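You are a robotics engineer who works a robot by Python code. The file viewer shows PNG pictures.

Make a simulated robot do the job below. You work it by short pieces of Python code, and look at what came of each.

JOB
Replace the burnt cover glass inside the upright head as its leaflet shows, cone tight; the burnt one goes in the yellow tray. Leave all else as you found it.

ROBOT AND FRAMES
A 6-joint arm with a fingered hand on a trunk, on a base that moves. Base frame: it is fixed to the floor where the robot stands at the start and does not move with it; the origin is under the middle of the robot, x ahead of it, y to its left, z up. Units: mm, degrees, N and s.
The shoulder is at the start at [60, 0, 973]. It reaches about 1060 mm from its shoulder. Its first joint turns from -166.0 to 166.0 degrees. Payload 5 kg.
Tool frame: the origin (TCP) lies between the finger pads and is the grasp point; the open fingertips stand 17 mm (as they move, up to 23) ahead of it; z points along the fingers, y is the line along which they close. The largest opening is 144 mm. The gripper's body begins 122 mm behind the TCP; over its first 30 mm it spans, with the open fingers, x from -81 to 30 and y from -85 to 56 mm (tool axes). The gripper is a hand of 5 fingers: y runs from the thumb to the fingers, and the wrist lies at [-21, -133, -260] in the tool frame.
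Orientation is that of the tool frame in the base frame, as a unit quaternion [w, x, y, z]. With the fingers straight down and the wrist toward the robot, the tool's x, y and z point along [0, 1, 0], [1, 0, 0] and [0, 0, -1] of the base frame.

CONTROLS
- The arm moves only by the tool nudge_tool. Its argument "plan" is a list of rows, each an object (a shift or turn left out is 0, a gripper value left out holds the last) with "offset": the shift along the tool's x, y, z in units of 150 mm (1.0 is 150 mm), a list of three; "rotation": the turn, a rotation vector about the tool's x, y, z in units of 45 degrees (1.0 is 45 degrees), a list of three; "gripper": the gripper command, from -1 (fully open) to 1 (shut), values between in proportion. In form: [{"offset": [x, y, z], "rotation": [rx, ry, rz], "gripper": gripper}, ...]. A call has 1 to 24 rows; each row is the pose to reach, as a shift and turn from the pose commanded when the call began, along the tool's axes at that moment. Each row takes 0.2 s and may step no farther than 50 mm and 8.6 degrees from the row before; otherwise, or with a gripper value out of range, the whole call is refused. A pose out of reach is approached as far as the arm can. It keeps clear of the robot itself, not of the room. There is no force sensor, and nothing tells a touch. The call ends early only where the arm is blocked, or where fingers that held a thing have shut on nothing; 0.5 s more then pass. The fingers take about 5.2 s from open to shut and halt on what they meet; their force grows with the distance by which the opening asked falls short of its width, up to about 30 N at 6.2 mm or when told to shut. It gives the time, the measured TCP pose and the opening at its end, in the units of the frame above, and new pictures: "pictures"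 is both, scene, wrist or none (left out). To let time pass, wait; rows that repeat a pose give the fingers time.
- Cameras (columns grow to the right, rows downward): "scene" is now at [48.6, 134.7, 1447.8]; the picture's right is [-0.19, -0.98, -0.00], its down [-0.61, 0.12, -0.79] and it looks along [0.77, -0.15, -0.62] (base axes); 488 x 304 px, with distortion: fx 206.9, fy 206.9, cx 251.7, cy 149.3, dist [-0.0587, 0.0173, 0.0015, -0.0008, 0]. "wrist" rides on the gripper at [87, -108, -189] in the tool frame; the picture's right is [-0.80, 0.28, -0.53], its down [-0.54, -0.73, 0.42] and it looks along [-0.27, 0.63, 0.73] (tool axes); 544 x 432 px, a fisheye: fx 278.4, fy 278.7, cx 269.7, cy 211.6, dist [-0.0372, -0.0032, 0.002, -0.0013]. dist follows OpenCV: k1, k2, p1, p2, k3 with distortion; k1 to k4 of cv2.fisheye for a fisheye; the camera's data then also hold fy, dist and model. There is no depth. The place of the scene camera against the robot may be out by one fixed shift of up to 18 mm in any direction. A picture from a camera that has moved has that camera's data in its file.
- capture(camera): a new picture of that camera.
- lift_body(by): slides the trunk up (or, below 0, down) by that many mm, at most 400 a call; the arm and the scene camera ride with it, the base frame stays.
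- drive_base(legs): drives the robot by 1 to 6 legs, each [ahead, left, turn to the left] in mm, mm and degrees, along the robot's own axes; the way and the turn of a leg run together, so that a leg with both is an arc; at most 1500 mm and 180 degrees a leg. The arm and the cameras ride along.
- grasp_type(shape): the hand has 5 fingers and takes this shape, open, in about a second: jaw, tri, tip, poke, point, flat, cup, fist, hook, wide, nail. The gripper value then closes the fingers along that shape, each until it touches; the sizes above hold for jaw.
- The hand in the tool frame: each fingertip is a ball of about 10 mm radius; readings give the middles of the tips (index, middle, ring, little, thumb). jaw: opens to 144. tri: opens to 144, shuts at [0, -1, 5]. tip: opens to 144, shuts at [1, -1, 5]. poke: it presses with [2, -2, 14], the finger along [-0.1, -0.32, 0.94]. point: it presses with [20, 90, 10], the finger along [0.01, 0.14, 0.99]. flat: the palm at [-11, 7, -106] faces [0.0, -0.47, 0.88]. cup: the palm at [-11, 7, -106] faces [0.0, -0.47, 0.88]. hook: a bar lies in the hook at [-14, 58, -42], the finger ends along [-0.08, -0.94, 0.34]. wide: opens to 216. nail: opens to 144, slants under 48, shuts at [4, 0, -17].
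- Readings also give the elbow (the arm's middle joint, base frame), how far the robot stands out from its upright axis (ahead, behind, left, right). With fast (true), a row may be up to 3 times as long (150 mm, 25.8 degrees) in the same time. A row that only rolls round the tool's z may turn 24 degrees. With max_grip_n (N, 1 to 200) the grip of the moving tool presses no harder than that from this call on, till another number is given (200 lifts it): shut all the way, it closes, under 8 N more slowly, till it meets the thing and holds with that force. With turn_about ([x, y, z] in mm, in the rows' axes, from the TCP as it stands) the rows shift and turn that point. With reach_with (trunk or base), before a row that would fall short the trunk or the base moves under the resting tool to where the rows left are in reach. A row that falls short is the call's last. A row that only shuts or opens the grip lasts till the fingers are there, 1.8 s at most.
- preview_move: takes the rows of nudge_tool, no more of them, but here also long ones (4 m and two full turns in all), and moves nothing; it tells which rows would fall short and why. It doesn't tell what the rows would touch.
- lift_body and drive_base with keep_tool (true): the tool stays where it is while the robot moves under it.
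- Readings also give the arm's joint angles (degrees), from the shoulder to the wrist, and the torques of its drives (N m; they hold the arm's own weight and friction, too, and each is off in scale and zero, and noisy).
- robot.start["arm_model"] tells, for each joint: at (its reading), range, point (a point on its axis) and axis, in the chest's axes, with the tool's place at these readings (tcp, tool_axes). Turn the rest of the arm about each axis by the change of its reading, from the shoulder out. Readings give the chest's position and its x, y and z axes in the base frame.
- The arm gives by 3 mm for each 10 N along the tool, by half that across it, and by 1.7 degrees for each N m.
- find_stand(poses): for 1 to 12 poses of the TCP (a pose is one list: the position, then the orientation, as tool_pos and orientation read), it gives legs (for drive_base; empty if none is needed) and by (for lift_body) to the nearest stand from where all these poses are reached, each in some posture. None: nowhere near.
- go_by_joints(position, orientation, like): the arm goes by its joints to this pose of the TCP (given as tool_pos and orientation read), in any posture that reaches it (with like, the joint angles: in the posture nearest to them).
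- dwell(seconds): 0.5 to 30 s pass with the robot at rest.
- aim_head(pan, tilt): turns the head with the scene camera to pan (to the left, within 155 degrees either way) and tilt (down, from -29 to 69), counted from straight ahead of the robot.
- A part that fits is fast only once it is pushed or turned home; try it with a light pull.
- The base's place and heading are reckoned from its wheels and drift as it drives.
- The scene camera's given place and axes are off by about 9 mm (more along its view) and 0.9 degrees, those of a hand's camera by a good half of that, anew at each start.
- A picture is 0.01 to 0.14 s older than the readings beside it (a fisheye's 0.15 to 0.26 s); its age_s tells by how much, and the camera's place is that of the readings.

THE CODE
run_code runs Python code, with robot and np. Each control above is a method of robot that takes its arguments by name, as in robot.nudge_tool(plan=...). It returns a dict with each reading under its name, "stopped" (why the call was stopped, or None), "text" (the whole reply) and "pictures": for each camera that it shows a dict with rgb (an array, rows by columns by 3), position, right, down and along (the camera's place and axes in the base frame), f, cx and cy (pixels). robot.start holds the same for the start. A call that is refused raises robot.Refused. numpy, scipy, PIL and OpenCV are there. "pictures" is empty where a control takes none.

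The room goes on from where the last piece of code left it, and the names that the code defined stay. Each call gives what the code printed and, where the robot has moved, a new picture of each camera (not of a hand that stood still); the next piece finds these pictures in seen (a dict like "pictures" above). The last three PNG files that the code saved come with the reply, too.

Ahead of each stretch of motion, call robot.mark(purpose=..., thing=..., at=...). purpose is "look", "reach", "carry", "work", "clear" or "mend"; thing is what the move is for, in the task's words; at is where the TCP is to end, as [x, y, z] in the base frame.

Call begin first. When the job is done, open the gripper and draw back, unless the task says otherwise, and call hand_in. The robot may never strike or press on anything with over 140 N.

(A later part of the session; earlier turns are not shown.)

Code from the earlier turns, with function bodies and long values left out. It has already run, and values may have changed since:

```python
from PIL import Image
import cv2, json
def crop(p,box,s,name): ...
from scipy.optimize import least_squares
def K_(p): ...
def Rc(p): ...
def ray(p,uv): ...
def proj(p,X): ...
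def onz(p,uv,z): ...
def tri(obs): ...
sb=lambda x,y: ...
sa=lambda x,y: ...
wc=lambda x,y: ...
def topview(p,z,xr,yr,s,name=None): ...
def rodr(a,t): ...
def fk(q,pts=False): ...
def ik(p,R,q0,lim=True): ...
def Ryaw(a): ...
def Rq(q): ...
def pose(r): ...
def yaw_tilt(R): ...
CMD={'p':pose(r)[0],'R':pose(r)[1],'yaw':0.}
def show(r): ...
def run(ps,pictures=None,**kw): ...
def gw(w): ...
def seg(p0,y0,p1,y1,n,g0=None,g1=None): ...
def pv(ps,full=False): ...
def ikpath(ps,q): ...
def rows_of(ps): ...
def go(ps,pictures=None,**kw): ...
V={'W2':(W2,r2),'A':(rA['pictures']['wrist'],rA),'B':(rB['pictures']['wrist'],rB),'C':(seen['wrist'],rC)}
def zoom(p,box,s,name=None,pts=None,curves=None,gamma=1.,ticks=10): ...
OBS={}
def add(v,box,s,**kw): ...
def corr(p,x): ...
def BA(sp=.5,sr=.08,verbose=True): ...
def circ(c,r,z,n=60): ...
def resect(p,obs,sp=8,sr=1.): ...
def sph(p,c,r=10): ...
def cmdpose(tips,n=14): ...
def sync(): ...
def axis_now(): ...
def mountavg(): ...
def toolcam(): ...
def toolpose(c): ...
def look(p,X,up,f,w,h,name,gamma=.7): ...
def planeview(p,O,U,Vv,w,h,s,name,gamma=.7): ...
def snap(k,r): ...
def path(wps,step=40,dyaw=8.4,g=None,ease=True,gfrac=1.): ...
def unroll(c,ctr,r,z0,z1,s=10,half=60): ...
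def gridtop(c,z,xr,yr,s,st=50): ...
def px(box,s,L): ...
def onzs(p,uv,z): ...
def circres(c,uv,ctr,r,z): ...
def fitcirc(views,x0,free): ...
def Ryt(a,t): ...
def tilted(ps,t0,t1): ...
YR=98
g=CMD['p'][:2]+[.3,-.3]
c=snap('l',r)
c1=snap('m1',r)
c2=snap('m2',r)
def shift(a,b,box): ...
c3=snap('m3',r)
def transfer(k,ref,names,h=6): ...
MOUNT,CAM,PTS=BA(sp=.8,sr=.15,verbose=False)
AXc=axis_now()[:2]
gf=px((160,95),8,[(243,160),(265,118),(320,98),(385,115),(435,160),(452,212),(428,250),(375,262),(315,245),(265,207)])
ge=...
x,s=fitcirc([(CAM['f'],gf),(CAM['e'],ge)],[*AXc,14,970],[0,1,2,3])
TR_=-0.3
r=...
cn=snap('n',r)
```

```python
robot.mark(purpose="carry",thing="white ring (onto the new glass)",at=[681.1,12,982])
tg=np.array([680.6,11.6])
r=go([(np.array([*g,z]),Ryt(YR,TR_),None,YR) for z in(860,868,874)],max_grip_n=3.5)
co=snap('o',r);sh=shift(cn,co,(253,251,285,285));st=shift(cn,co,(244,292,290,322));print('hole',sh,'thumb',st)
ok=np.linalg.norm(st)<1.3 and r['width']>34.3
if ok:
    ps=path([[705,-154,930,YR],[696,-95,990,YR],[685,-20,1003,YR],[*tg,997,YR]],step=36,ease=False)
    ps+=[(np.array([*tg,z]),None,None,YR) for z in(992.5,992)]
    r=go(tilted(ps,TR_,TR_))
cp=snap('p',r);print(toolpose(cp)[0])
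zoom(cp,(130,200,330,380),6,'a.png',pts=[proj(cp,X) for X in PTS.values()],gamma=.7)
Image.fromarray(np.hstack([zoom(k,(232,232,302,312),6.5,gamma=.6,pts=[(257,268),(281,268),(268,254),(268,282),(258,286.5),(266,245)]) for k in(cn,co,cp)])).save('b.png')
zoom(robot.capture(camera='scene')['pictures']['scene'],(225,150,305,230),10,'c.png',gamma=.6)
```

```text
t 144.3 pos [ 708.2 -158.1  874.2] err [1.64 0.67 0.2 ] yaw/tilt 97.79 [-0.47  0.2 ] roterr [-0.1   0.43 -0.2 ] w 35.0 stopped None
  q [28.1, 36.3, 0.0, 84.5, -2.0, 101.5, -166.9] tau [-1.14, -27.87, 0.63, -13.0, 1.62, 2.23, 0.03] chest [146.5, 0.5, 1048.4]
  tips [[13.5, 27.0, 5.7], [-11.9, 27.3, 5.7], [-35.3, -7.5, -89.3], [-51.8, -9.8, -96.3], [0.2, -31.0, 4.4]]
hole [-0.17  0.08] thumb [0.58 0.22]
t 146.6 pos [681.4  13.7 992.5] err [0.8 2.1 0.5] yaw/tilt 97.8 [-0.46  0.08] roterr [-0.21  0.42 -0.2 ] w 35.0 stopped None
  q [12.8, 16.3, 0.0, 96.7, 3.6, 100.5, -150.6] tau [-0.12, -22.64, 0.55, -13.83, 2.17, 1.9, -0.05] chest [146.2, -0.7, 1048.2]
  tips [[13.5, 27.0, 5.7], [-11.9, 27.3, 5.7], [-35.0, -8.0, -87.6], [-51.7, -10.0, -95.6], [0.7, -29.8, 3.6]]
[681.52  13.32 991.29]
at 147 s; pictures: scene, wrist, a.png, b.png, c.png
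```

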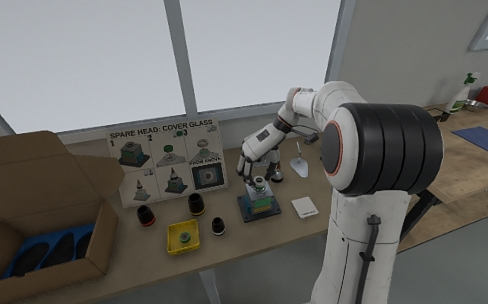

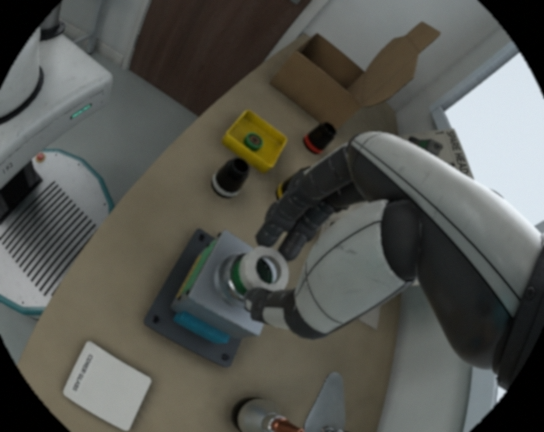

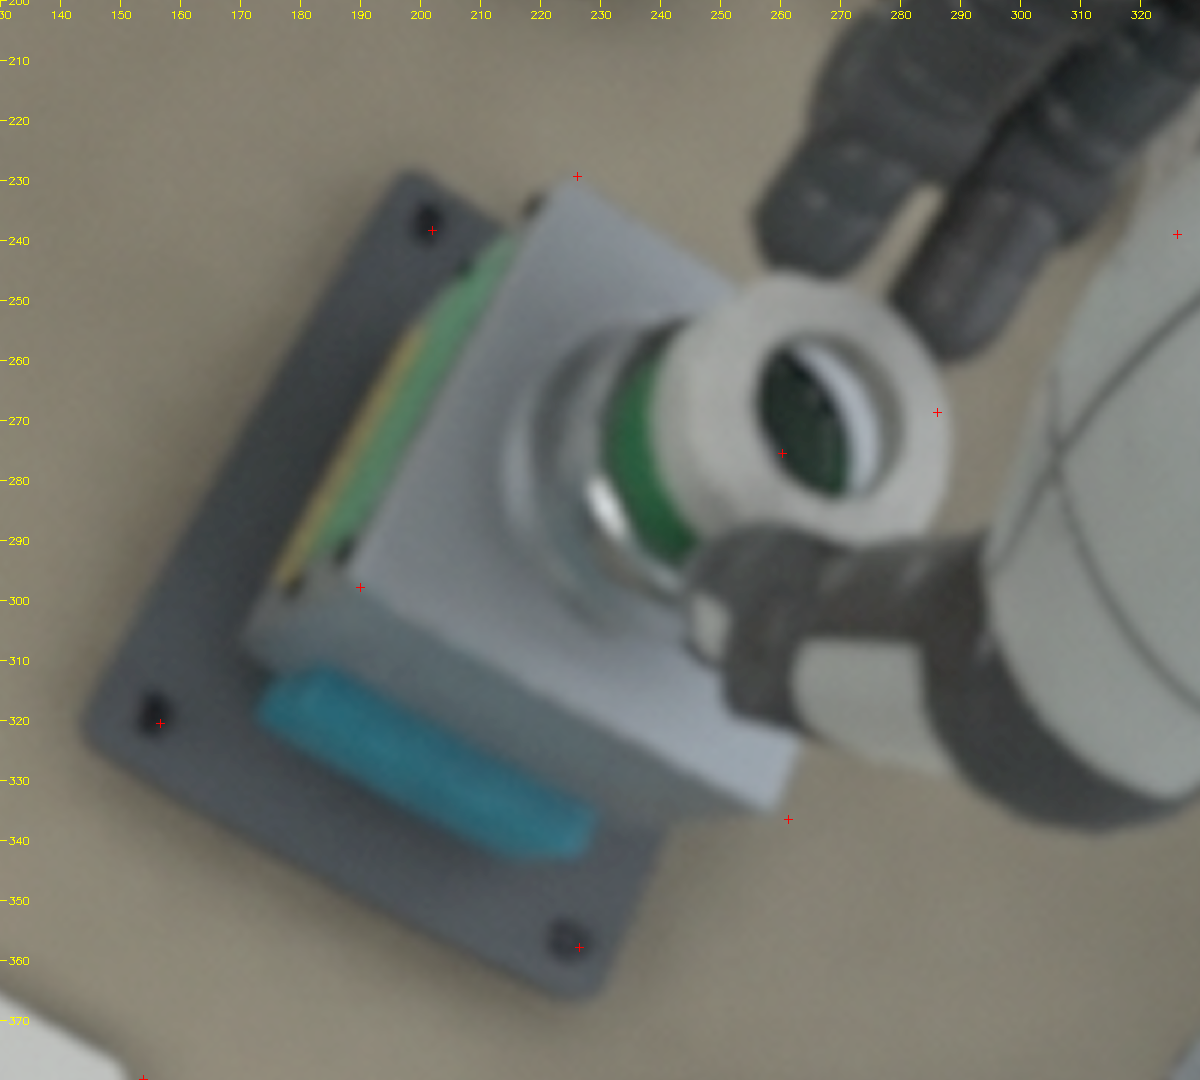

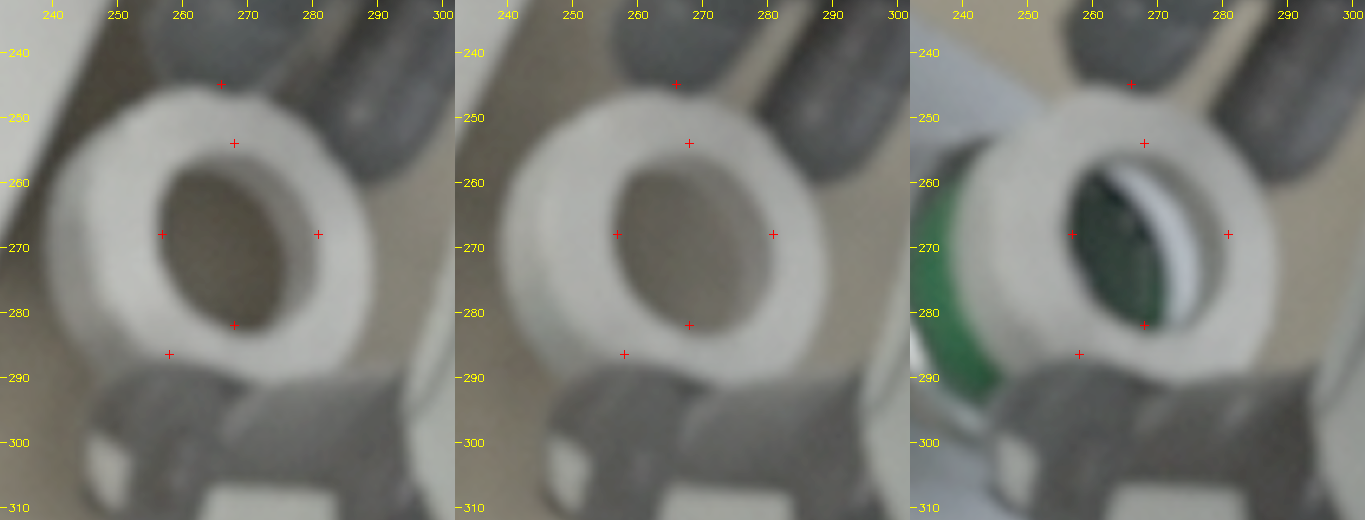

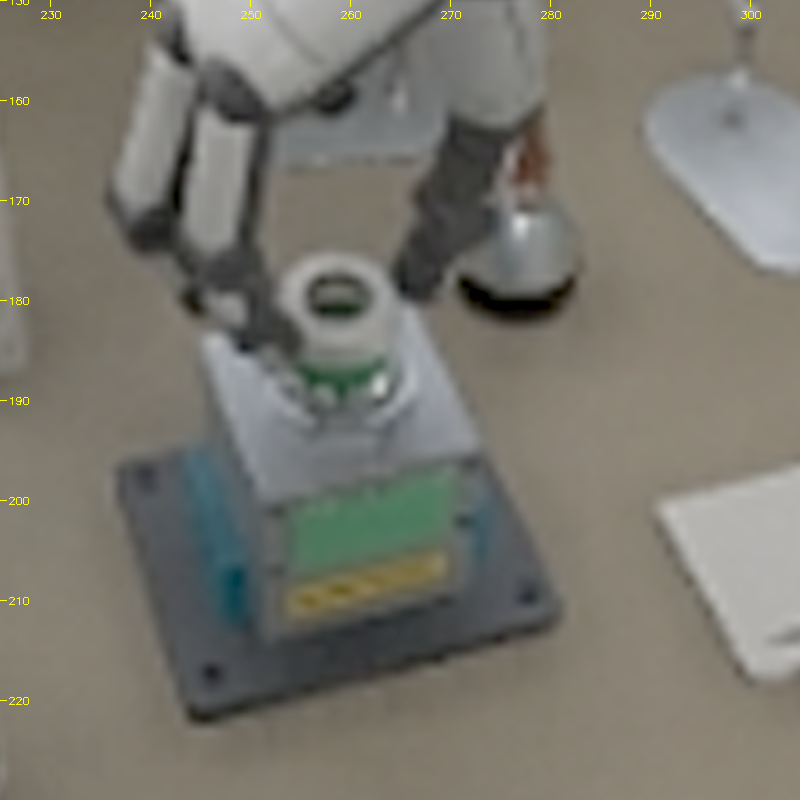

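```python
add('p',(130,200),6,hFL=(428,221),hFR=(154,715),hBR=(568,940),tFR=(348,577),tFL=(571,168),tBR=(775,812))
MOUNT,CAM,PTS=BA(sp=.8,sr=.15,verbose=False);print(MOUNT,axis_now())
AXc=axis_now()[:2];ZT=axis_now()[2]
tp,tR=toolpose(CAM['p']);print(tp,yaw_tilt(tR))
hp=px((130,200),6,[(754,400),(768,355),(815,333),(865,350),(895,392),(904,435),(888,480),(842,499),(795,482),(765,445)])
hS=px((150,200),6,[(659,390),(675,342),(722,320),(770,337),(803,382),(811,425),(795,470),(748,492),(700,472),(670,435)])
tc=toolcam()
for z in(-1,0):print('S tool',fitcirc([(tc,hS)],[0,0,12.4,z],[0,1,2]))
for z in(3.5,4.5,5.5):
    print('tool',fitcirc([(tc,hp)],[0,0,12.4,z],[0,1,2]),'world',fitcirc([(CAM['p'],hp)],[*AXc,12.4,tp[2]-z],[0,1,2]))
print('S world',fitcirc([(CAM['S'],hS)],[*AXc,12.4,ZT+39.5],[0,1,2]),toolpose(CAM['S'])[0])
x,s=fitcirc([(CAM['f'],gf),(CAM['e'],ge)],[*AXc,14,ZT+31],[0,1,2]);print('glass',x,s)
```

```text
[ 0.47  2.02 -1.4   0.1  -0.42  0.19] [681.46  12.17 938.87]
[683.09  13.08 991.71] (np.float64(97.93), array([-0.19, -0.03]))
S tool (array([-1.09,  0.16, 12.54, -1.  ]), 0.08)
S tool (array([-1.55,  0.75, 12.61,  0.  ]), 0.08)
tool (array([ 0.18, -0.87, 12.37,  3.5 ]), 0.13) world (array([683.02,  12.18,  12.36, 988.21]), 0.13)
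tool (array([-0.27, -0.3 , 12.43,  4.5 ]), 0.13) world (array([683.38,  12.81,  12.43, 987.21]), 0.13)
tool (array([-0.72,  0.27, 12.5 ,  5.5 ]), 0.13) world (array([683.74,  13.43,  12.49, 986.21]), 0.13)
S world (array([682.01,  11.59,  12.57, 978.37]), 0.08) [680.69  12.12 977.9 ]
glass [681.31  12.27  13.77 969.87] 0.47
at 147 s; pictures: none, as the robot has not moved
```

```python
tg=CMD['p'][:2]+[-1.6,-.1]
robot.mark(purpose="carry",thing="white ring (onto the new glass)",at=[*tg,981.5])
r=go([(np.array([*tg,z]),Ryt(YR,TR_),None,YR) for z in(989.5,986.5,983.5,981,980)])
cq2=snap('q',r);print(toolpose(cq2)[0])
zoom(cq2,(130,200,330,380),6,'a.png',pts=[proj(cq2,X) for X in PTS.values()],curves=[proj(cq2,circ(AXc,r_,ZT+h)) for r_,h in((12.4,39.5),(22,27))],gamma=.7)
zoom(robot.capture(camera='scene')['pictures']['scene'],(225,150,305,230),10,'c.png',gamma=.6)
```

```text
t 147.7 pos [680.9  11.9 982.1] err [1.9 0.4 2.1] yaw/tilt 97.79 [-0.47  0.2 ] roterr [-0.1   0.43 -0.2 ] w 35.0 stopped None
  q [13.1, 16.6, 0.0, 97.8, 4.3, 99.2, -151.1] tau [-0.05, -21.84, 0.64, -12.85, 1.62, 1.76, -0.06] chest [146.3, -0.7, 1048.3]
  tips [[13.5, 27.0, 5.7], [-11.9, 27.3, 5.7], [-35.0, -8.0, -87.6], [-51.7, -10.0, -95.6], [0.7, -29.8, 3.6]]
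[680.26  12.05 983.22]
at 148 s; pictures: scene, wrist, a.png, c.png
```

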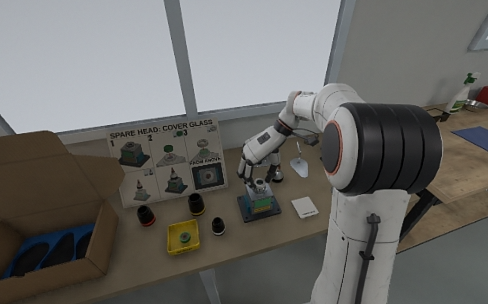

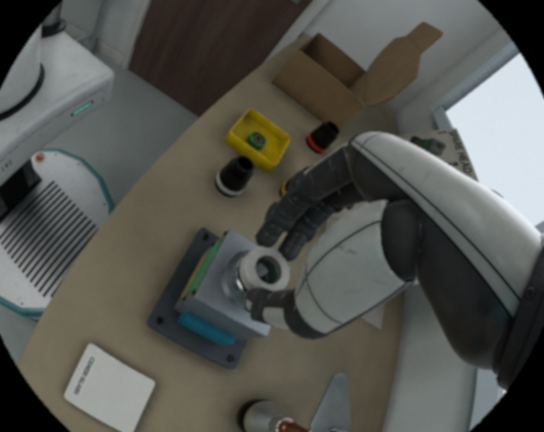

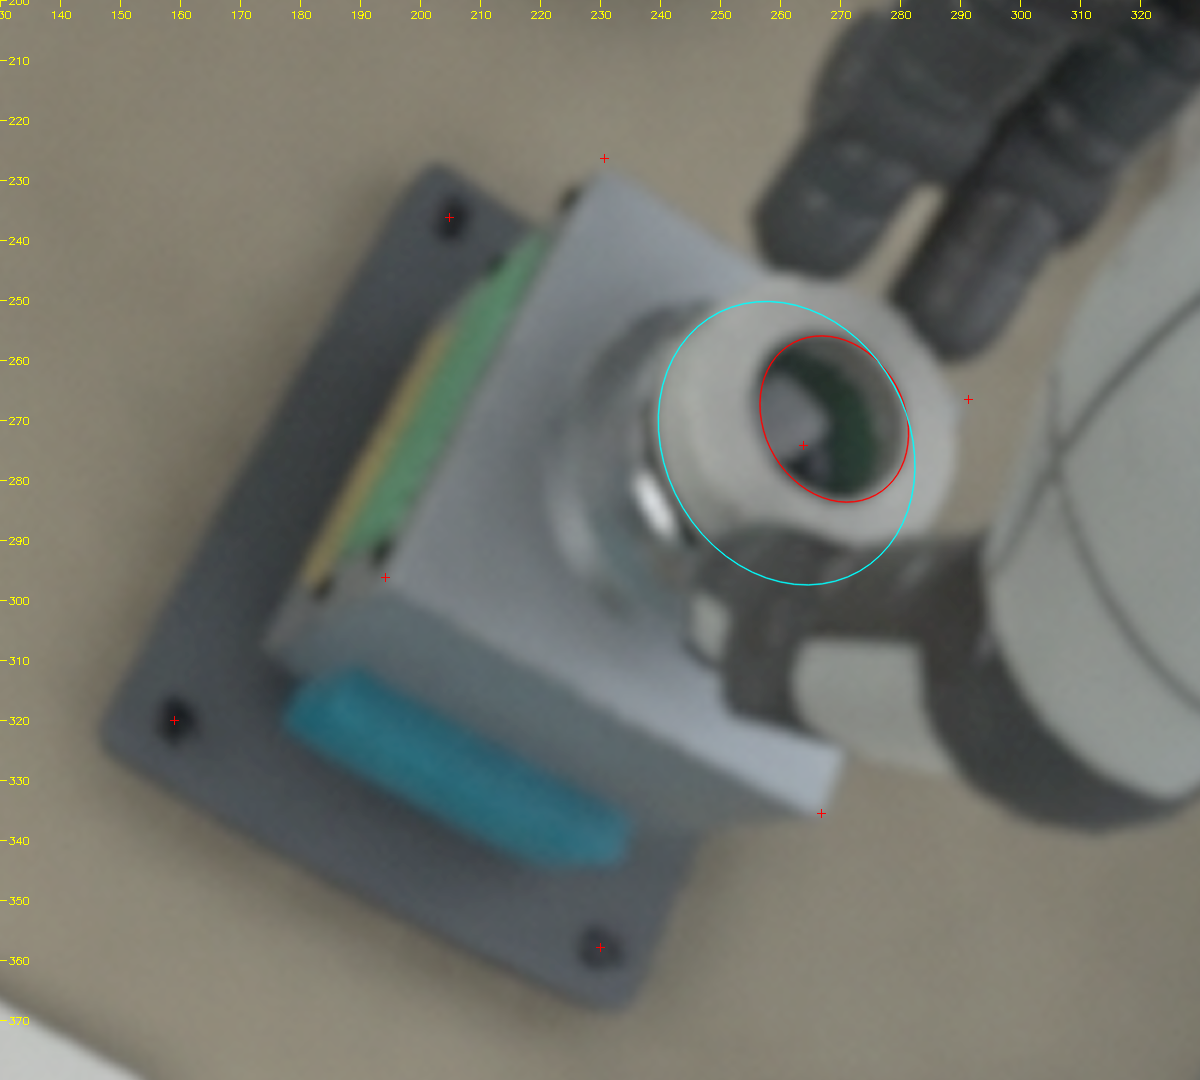

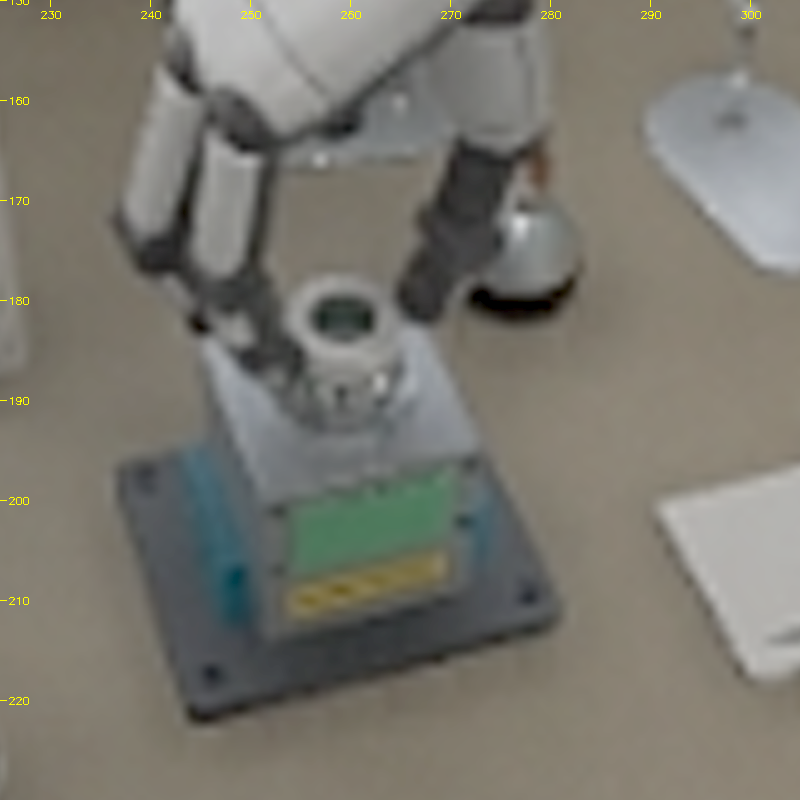

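```python
robot.mark(purpose="clear",thing="white ring",at=[*tg,1005])
p=np.array([*tg,981])
r=go([(p,Ryt(YR,TR_),None,YR),(p,Ryt(YR,TR_),gw(52),YR)])
CN=np.array([808.0,-101.8])
robot.mark(purpose="reach",thing="cone",at=[*CN,862.3])
ps=path([[*tg,1003,YR],[740,-42,1015,YR],[*CN,975,YR],[*CN,880,YR]],step=30,g=(gw(52),gw(76)),gfrac=.5,ease=False)
ps+=[(np.array([*CN,z]),Ryaw(YR),None,YR) for z in(868,863,862.3)]
r=go(ps)
c=snap('r',r);print(toolpose(c)[0])
zoom(c,(215,0,325,110),9,'a.png',pts=[proj(c,X) for X in PTS.values()],gamma=.7)
Image.fromarray(np.hstack([zoom(k,(215,205,315,335),6.5,gamma=.6) for k in(c,V['E'][0])])).save('b.png')
zoom(robot.capture(camera='scene')['pictures']['scene'],(225,130,325,230),10,'c.png',gamma=.6)
```

```text
t 149.4 pos [681.2  11.3 980.2] err [ 2.2 -0.2 -0.8] yaw/tilt 97.8 [-0.46  0.08] roterr [-0.21  0.42 -0.2 ] w 50.8 stopped None
  q [13.2, 16.6, 0.0, 97.9, 4.3, 99.1, -151.1] tau [-0.6, -22.32, 0.65, -13.86, 2.06, 1.97, -0.03] chest [146.2, -0.8, 1048.2]
  tips [[13.1, 35.6, 6.0], [-11.5, 36.1, 4.9], [-34.4, -9.3, -81.6], [-52.4, -12.2, -88.2], [0.4, -36.9, 4.3]]
t 152.5 pos [ 811.  -103.3  861.7] err [ 3.  -1.5 -0.6] yaw/tilt 97.91 [-0.02  0.23] roterr [ 0.23  0.02 -0.09] w 75.3 stopped None
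  q [20.1, 48.8, 0.0, 64.9, -0.4, 104.4, -158.7] tau [-0.62, -32.37, 0.59, -13.42, 2.05, 2.01, -0.07] chest [146.9, -0.2, 1047.9]
  tips [[12.8, 47.2, 6.8], [-11.6, 48.4, 6.4], [-35.1, -10.7, -79.0], [-52.4, -12.2, -88.2], [-0.3, -49.1, 3.5]]
[ 808.68 -102.52  861.6 ]
at 152 s; pictures: scene, wrist, a.png, b.png, c.png
```

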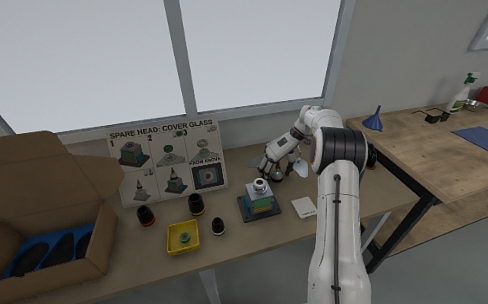

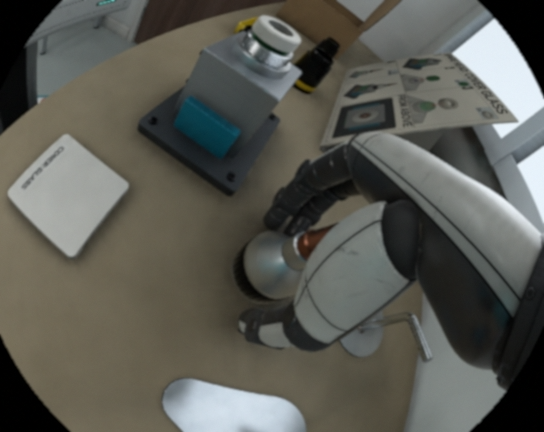

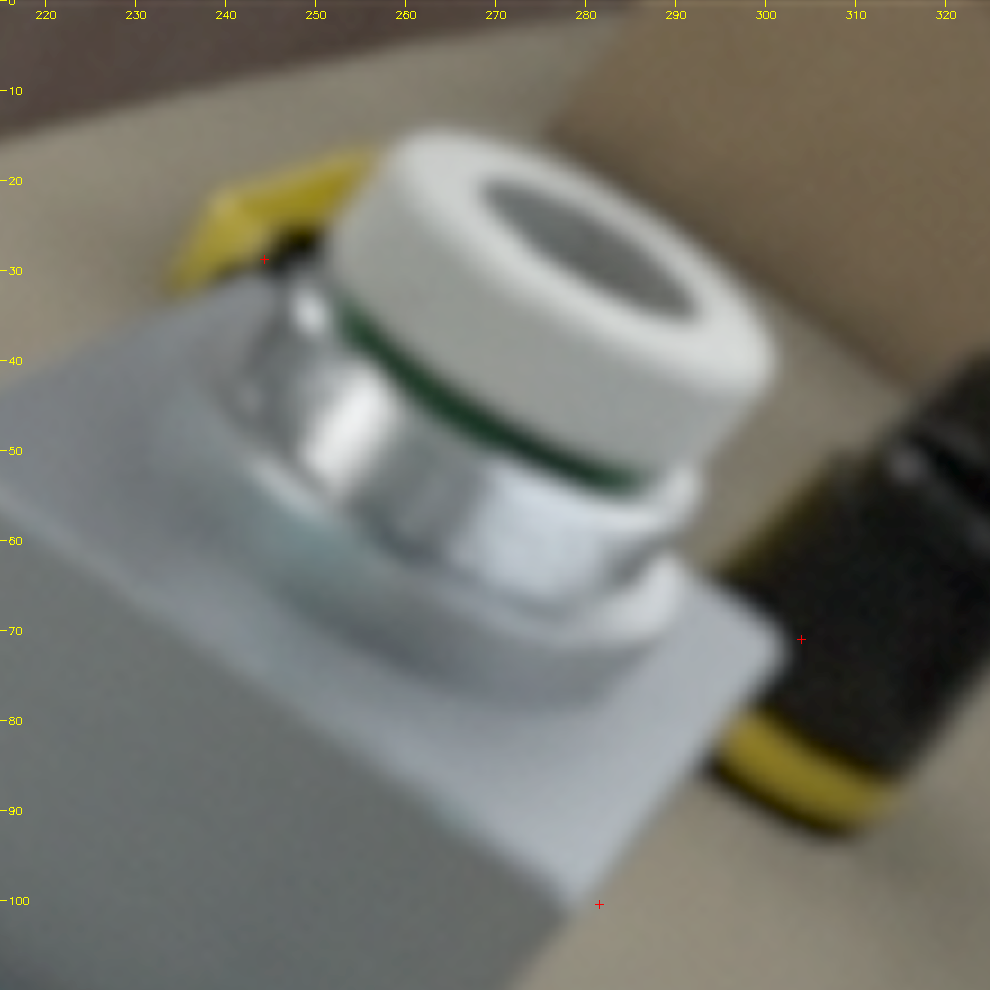

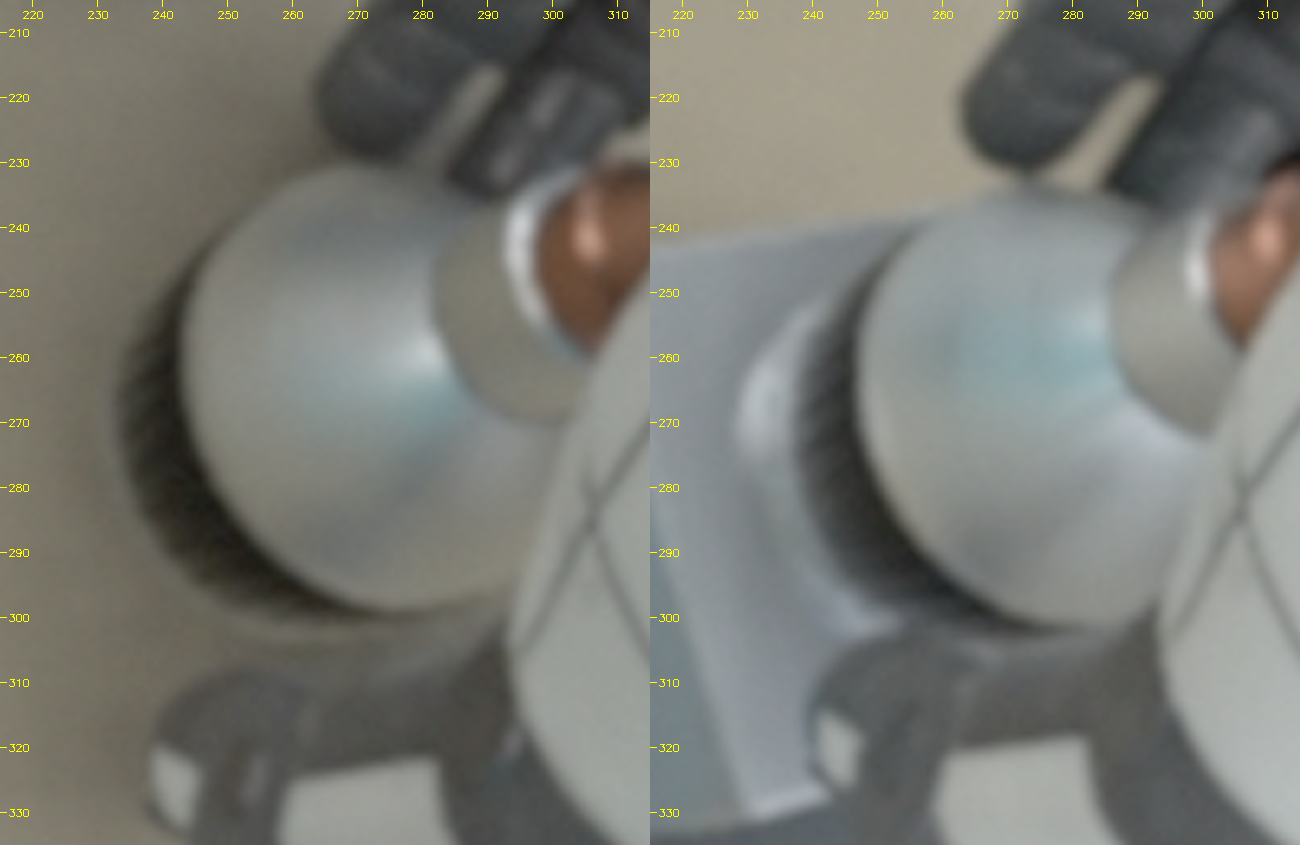

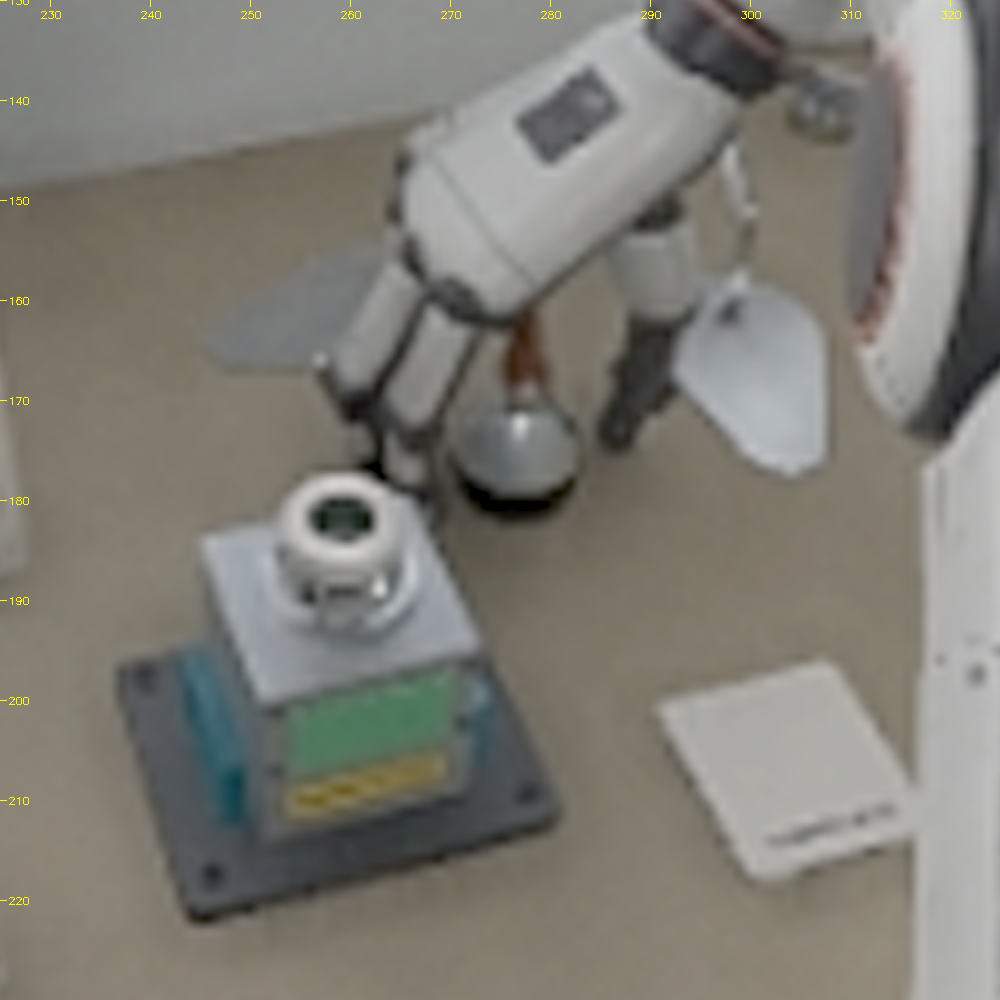

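```python
add('r',(215,0),9,tBR=(573,912),tBL=(795,638))
def dark(k,uv,h=4):
    A=cv2.GaussianBlur(cv2.cvtColor(V[k][0]['rgb'],cv2.COLOR_RGB2GRAY).astype(np.float32),(0,0),1.2);u=np.array(uv,float)
    for _ in range(4):
        W=cv2.getRectSubPix(A,(2*h+1,2*h+1),tuple(u));w=np.clip(np.median(W)-W,0,None)**2;yy,xx=np.mgrid[-h:h+1,-h:h+1]
        u=u+np.array([(w*xx).sum(),(w*yy).sum()])/w.sum()
    return u
for n in('hFR','hBR'):OBS[n]['r']=dark('r',proj(c,PTS[n]));print(n,OBS[n]['r']-proj(c,PTS[n]))
MOUNT,CAM,PTS=BA(sp=.8,sr=.15,verbose=False);print(MOUNT,axis_now())
AXc=axis_now()[:2];ZT=axis_now()[2];print(toolpose(CAM['r'])[0])
zoom(CAM['r'],(215,0,325,110),9,'a.png',pts=[proj(CAM['r'],X) for X in PTS.values()],gamma=.7,curves=[proj(CAM['r'],circ(AXc,r_,ZT+h)) for r_,h in((12.4,39.5),(21.9,38.6),(21.9,27.1),(23.5,21.6),(28.3,10.9))])
```

```text
hFR [0.04 0.66]
hBR [-2.04 -0.36]
[ 0.48  2.14 -1.38  0.1  -0.43  0.21] [681.42  12.19 938.67]
[ 809.67 -102.77  863.21]
at 152 s; pictures: a.png
```

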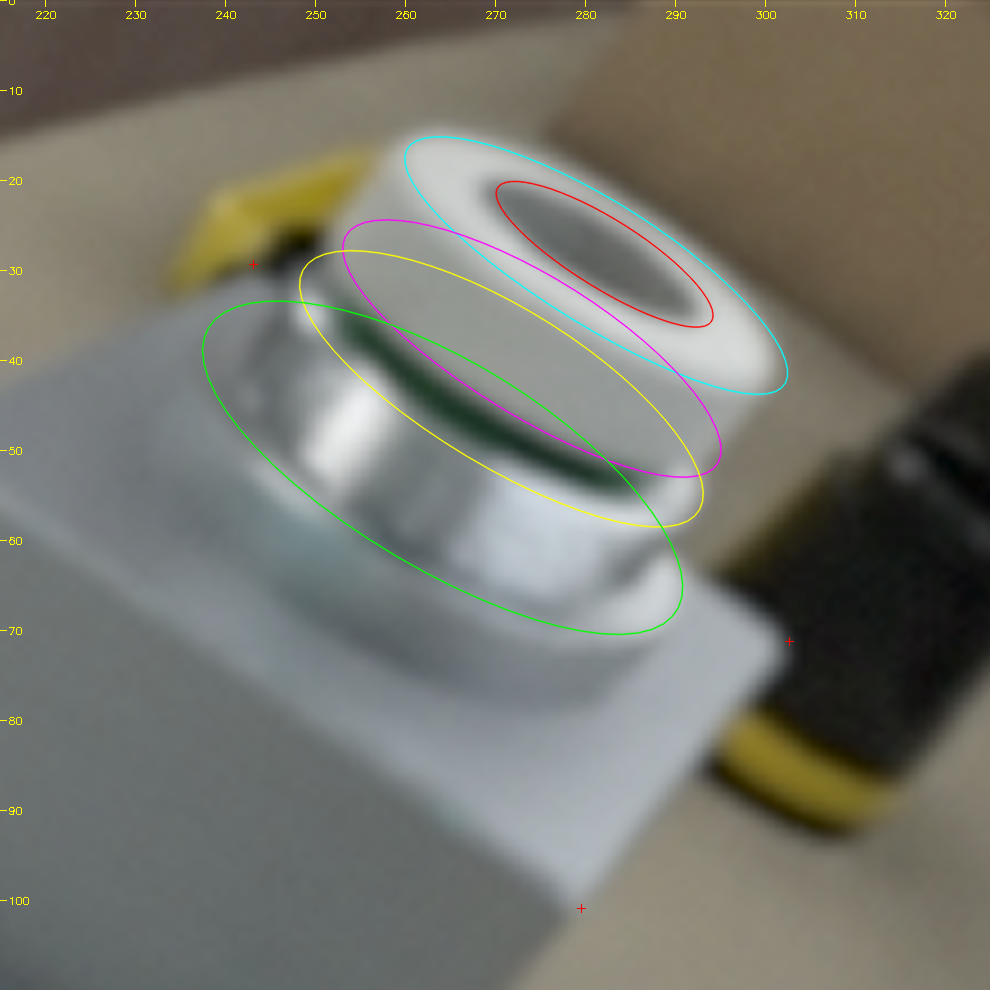

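```python
robot.mark(purpose="reach",thing="cone",at=[807,-101.3,862])
p=np.array([807,-101.3,861.8])
r=go([(p,Ryaw(YR),gw(66),YR),(p,Ryaw(YR),1,YR)],max_grip_n=200)
c0=snap('s',r)
assert 40<r['width']<50
robot.mark(purpose="carry",thing="cone (onto the head)",at=[*AXc,977])
tg=np.array([679.8,11.3])
ps=[(p+[0,0,dz],Ryaw(YR),None,YR) for dz in(4,14)]
keep=CMD['p'];CMD['p']=ps[-1][0]
ps+=path([[803,-97,950,100],[755,-55,1020,107],[690,2,1027,113],[*tg,1014,114]],step=30,ease=False);CMD['p']=keep
ps+=[(np.array([*tg,z]),Ryaw(114),None,114) for z in(1007,1004,1003.5)]
r=go(ps)
c=snap('t',r);print(toolpose(c)[0])
zoom(c,(130,200,330,380),6,'a.png',pts=[proj(c,X) for X in PTS.values()],gamma=.7)
Image.fromarray(np.hstack([zoom(k,(225,215,335,325),4.2,gamma=.6,pts=[(244,262),(270,232),(283,253),(298,245)]) for k in(c0,c,V['K'][0])])).save('b.png')
zoom(robot.capture(camera='scene')['pictures']['scene'],(225,140,305,230),10,'c.png',gamma=.6)
```

```text
t 154.3 pos [ 810.  -100.7  859.9] err [ 3.   0.6 -1.9] yaw/tilt 97.91 [-0.02  0.23] roterr [ 0.23  0.02 -0.09] w 46.6 stopped None
  q [20.0, 48.7, 0.0, 65.2, -0.2, 104.1, -158.6] tau [-0.75, -33.19, 0.6, -13.84, 1.91, 2.17, 0.02] chest [147.0, -0.2, 1047.9]
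  tips [[12.5, 32.8, 6.1], [-11.8, 33.6, 5.1], [-34.8, -10.0, -85.9], [-51.6, -11.0, -95.0], [-0.3, -34.7, 3.7]]
t 158.1 pos [ 681.4   12.6 1004.2] err [1.6 1.3 0.7] yaw/tilt 113.77 [-0.2  -0.16] roterr [-0.16  0.2  -0.23] w 45.3 stopped None
  q [10.6, 20.1, 0.0, 89.7, -7.6, 113.5, -166.2] tau [-0.32, -23.61, 0.62, -14.21, 1.97, 2.31, -0.04] chest [146.5, 0.3, 1047.9]
  tips [[12.6, 33.4, 5.8], [-12.0, 34.5, 4.8], [-36.1, -5.8, -92.3], [-52.1, -8.1, -100.3], [-0.3, -34.7, 3.7]]
[ 680.86   11.81 1003.  ]
at 158 s; pictures: scene, wrist, a.png, b.png, c.png
```

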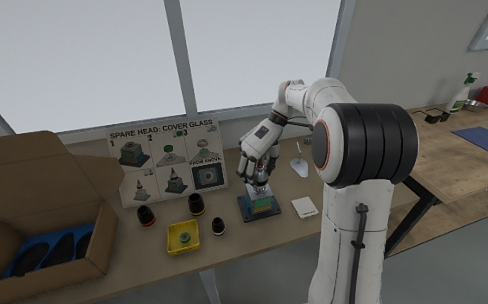

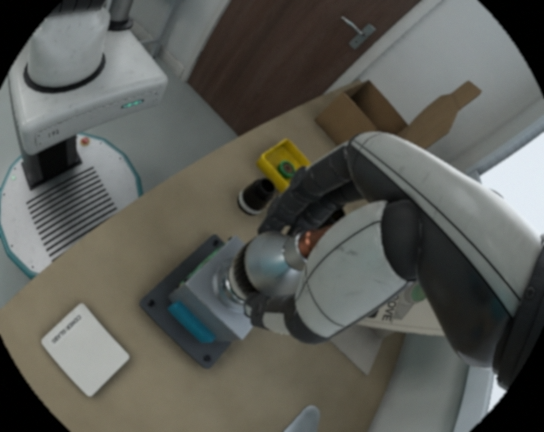

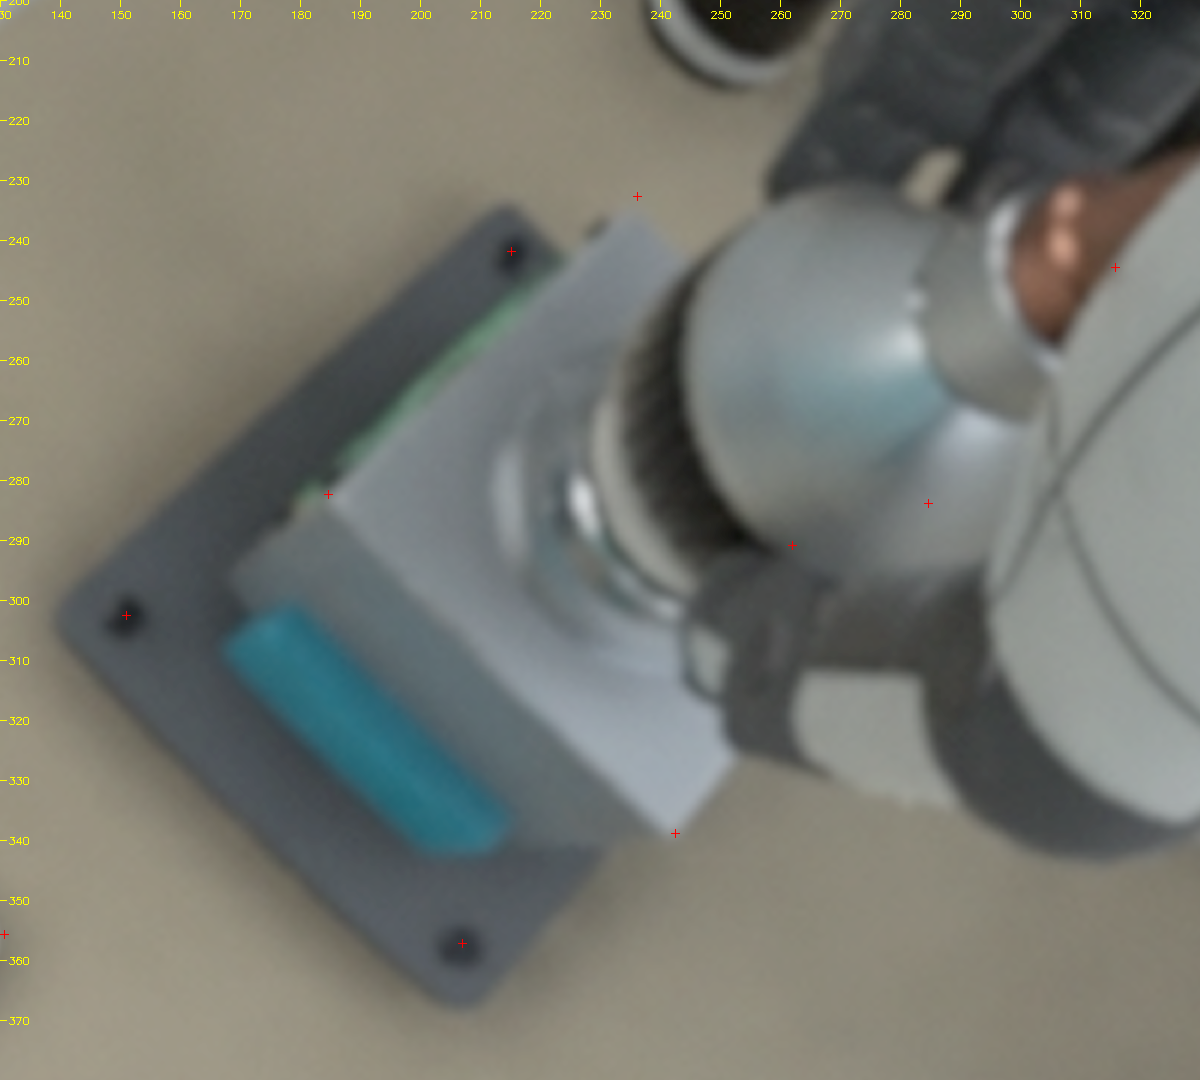

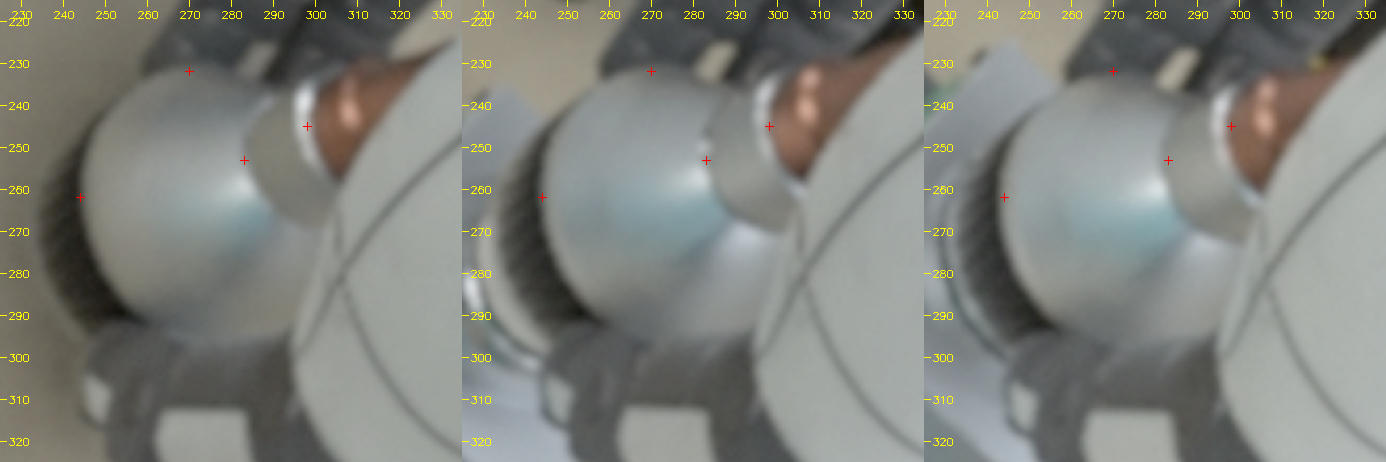

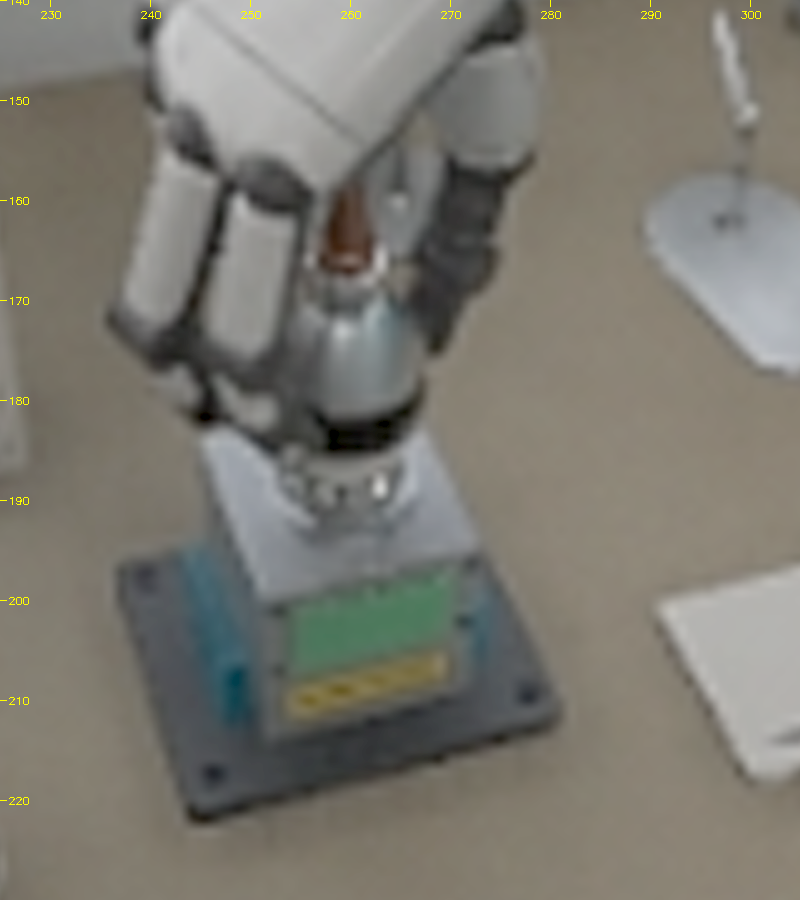

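```python
add('t',(130,200),6,hFL=(511,256),hFR=(125,618),hBR=(460,948),tFR=(326,496),tFL=(634,201),tBR=(672,840))
MOUNT,CAM,PTS=BA(sp=.8,sr=.15,verbose=False);print(MOUNT,axis_now())
AXc=axis_now()[:2];ZT=axis_now()[2]
for k in 'IKNt':print(k,toolpose(CAM[k])[0],yaw_tilt(toolpose(CAM[k])[1]))
tp,tR=toolpose(CAM['t']);tc=toolcam()
for k in 'IK':
    s1=shift(V[k][0],V['t'][0],(238,246,256,288));s2=shift(V[k][0],V['t'][0],(285,235,304,266));print(k,'band',s1,'collar',s2)
    kp,kR=toolpose(CAM[k]);a=kR.T@(np.r_[AXc,kp[2]]-kp)
    for dz in(0,-1,-2):
        X0=a+[20,-19,-3];d=least_squares(lambda d:proj(tc,X0+[*d,dz])-proj(tc,X0)-s1,[0,0]).x
        X1=a+[9,-9,-52];d2=least_squares(lambda d:proj(tc,X1+[*d,dz])-proj(tc,X1)-s2,[0,0]).x
        print('  dz',dz,'tool',a[:2]+d,a[:2]+d2,'world',(tp+tR@(a+[*d,0]))[:2]-AXc)
```

```text
[ 0.56  2.13 -1.43  0.11 -0.44  0.21] [681.43  12.16 938.79]
I [679.94  11.8  973.78] (np.float64(115.03), array([-0.33,  0.15]))
K [680.45  12.29 975.41] (np.float64(111.78), array([-0.2 ,  0.29]))
N [680.85  12.15 976.54] (np.float64(110.91), array([-0.45,  0.22]))
t [ 680.47   12.45 1003.27] (np.float64(113.94), array([-0.17, -0.14]))
I band [ 0.44 -1.43] collar [ 0.55 -2.11]
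  dz 0 tool [-1.42  0.97] [-1.48  1.43] world [-0.06  1.76]
  dz -1 tool [-1.05  0.47] [-0.9   0.67] world [-0.19  1.15]
  dz -2 tool [-0.69 -0.02] [-0.32 -0.09] world [-0.32  0.55]
K band [ 1.06 -1.67] collar [ 1.02 -2.21]
  dz 0 tool [-1.17  1.25] [-1.16  1.54] world [-0.39  1.91]
  dz -1 tool [-0.81  0.75] [-0.59  0.78] world [-0.52  1.3 ]
  dz -2 tool [-0.45  0.25] [-0.01  0.02] world [-0.65  0.7 ]
at 158 s; pictures: none, as the robot has not moved
```

```python
tg=CMD['p'][:2]+[.1,-1.0]
robot.mark(purpose="carry",thing="cone (onto the head)",at=[*tg,975])
r=go([(np.array([*tg,z]),Ryaw(114),None,114) for z in(1001,997.5,993.5,990)])
if r['tool_pos'][2]<992:
    r=go([(np.array([*tg,z]),Ryaw(114),None,114) for z in(986,982,978.5,975.5,973.5,973)])
c=snap('u',r);print(toolpose(c)[0])
zoom(c,(130,200,330,380),6,'a.png',pts=[proj(c,X) for X in PTS.values()],gamma=.7)
Image.fromarray(np.hstack([zoom(k,(215,215,325,325),4.2,gamma=.6,pts=[(244,262),(270,232),(283,253),(298,245)]) for k in(V['t'][0],c,V['N'][0])])).save('b.png')
```

```text
t 159.2 pos [682.3  12.4 992.4] err [2.4 2.1 2.4] yaw/tilt 113.77 [-0.2  -0.16] roterr [-0.16  0.2  -0.23] w 45.1 stopped None
  q [10.7, 20.7, 0.0, 90.6, -6.8, 111.7, -166.1] tau [-0.4, -24.48, 0.67, -14.1, 2.03, 2.28, 0.03] chest [146.5, 0.3, 1047.9]
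  tips [[12.6, 33.4, 5.8], [-12.0, 34.5, 4.8], [-36.1, -5.8, -92.3], [-52.1, -8.1, -100.3], [0.8, -35.0, 3.2]]
[681.93  10.76 991.36]
at 159 s; pictures: scene, wrist, a.png, b.png
```

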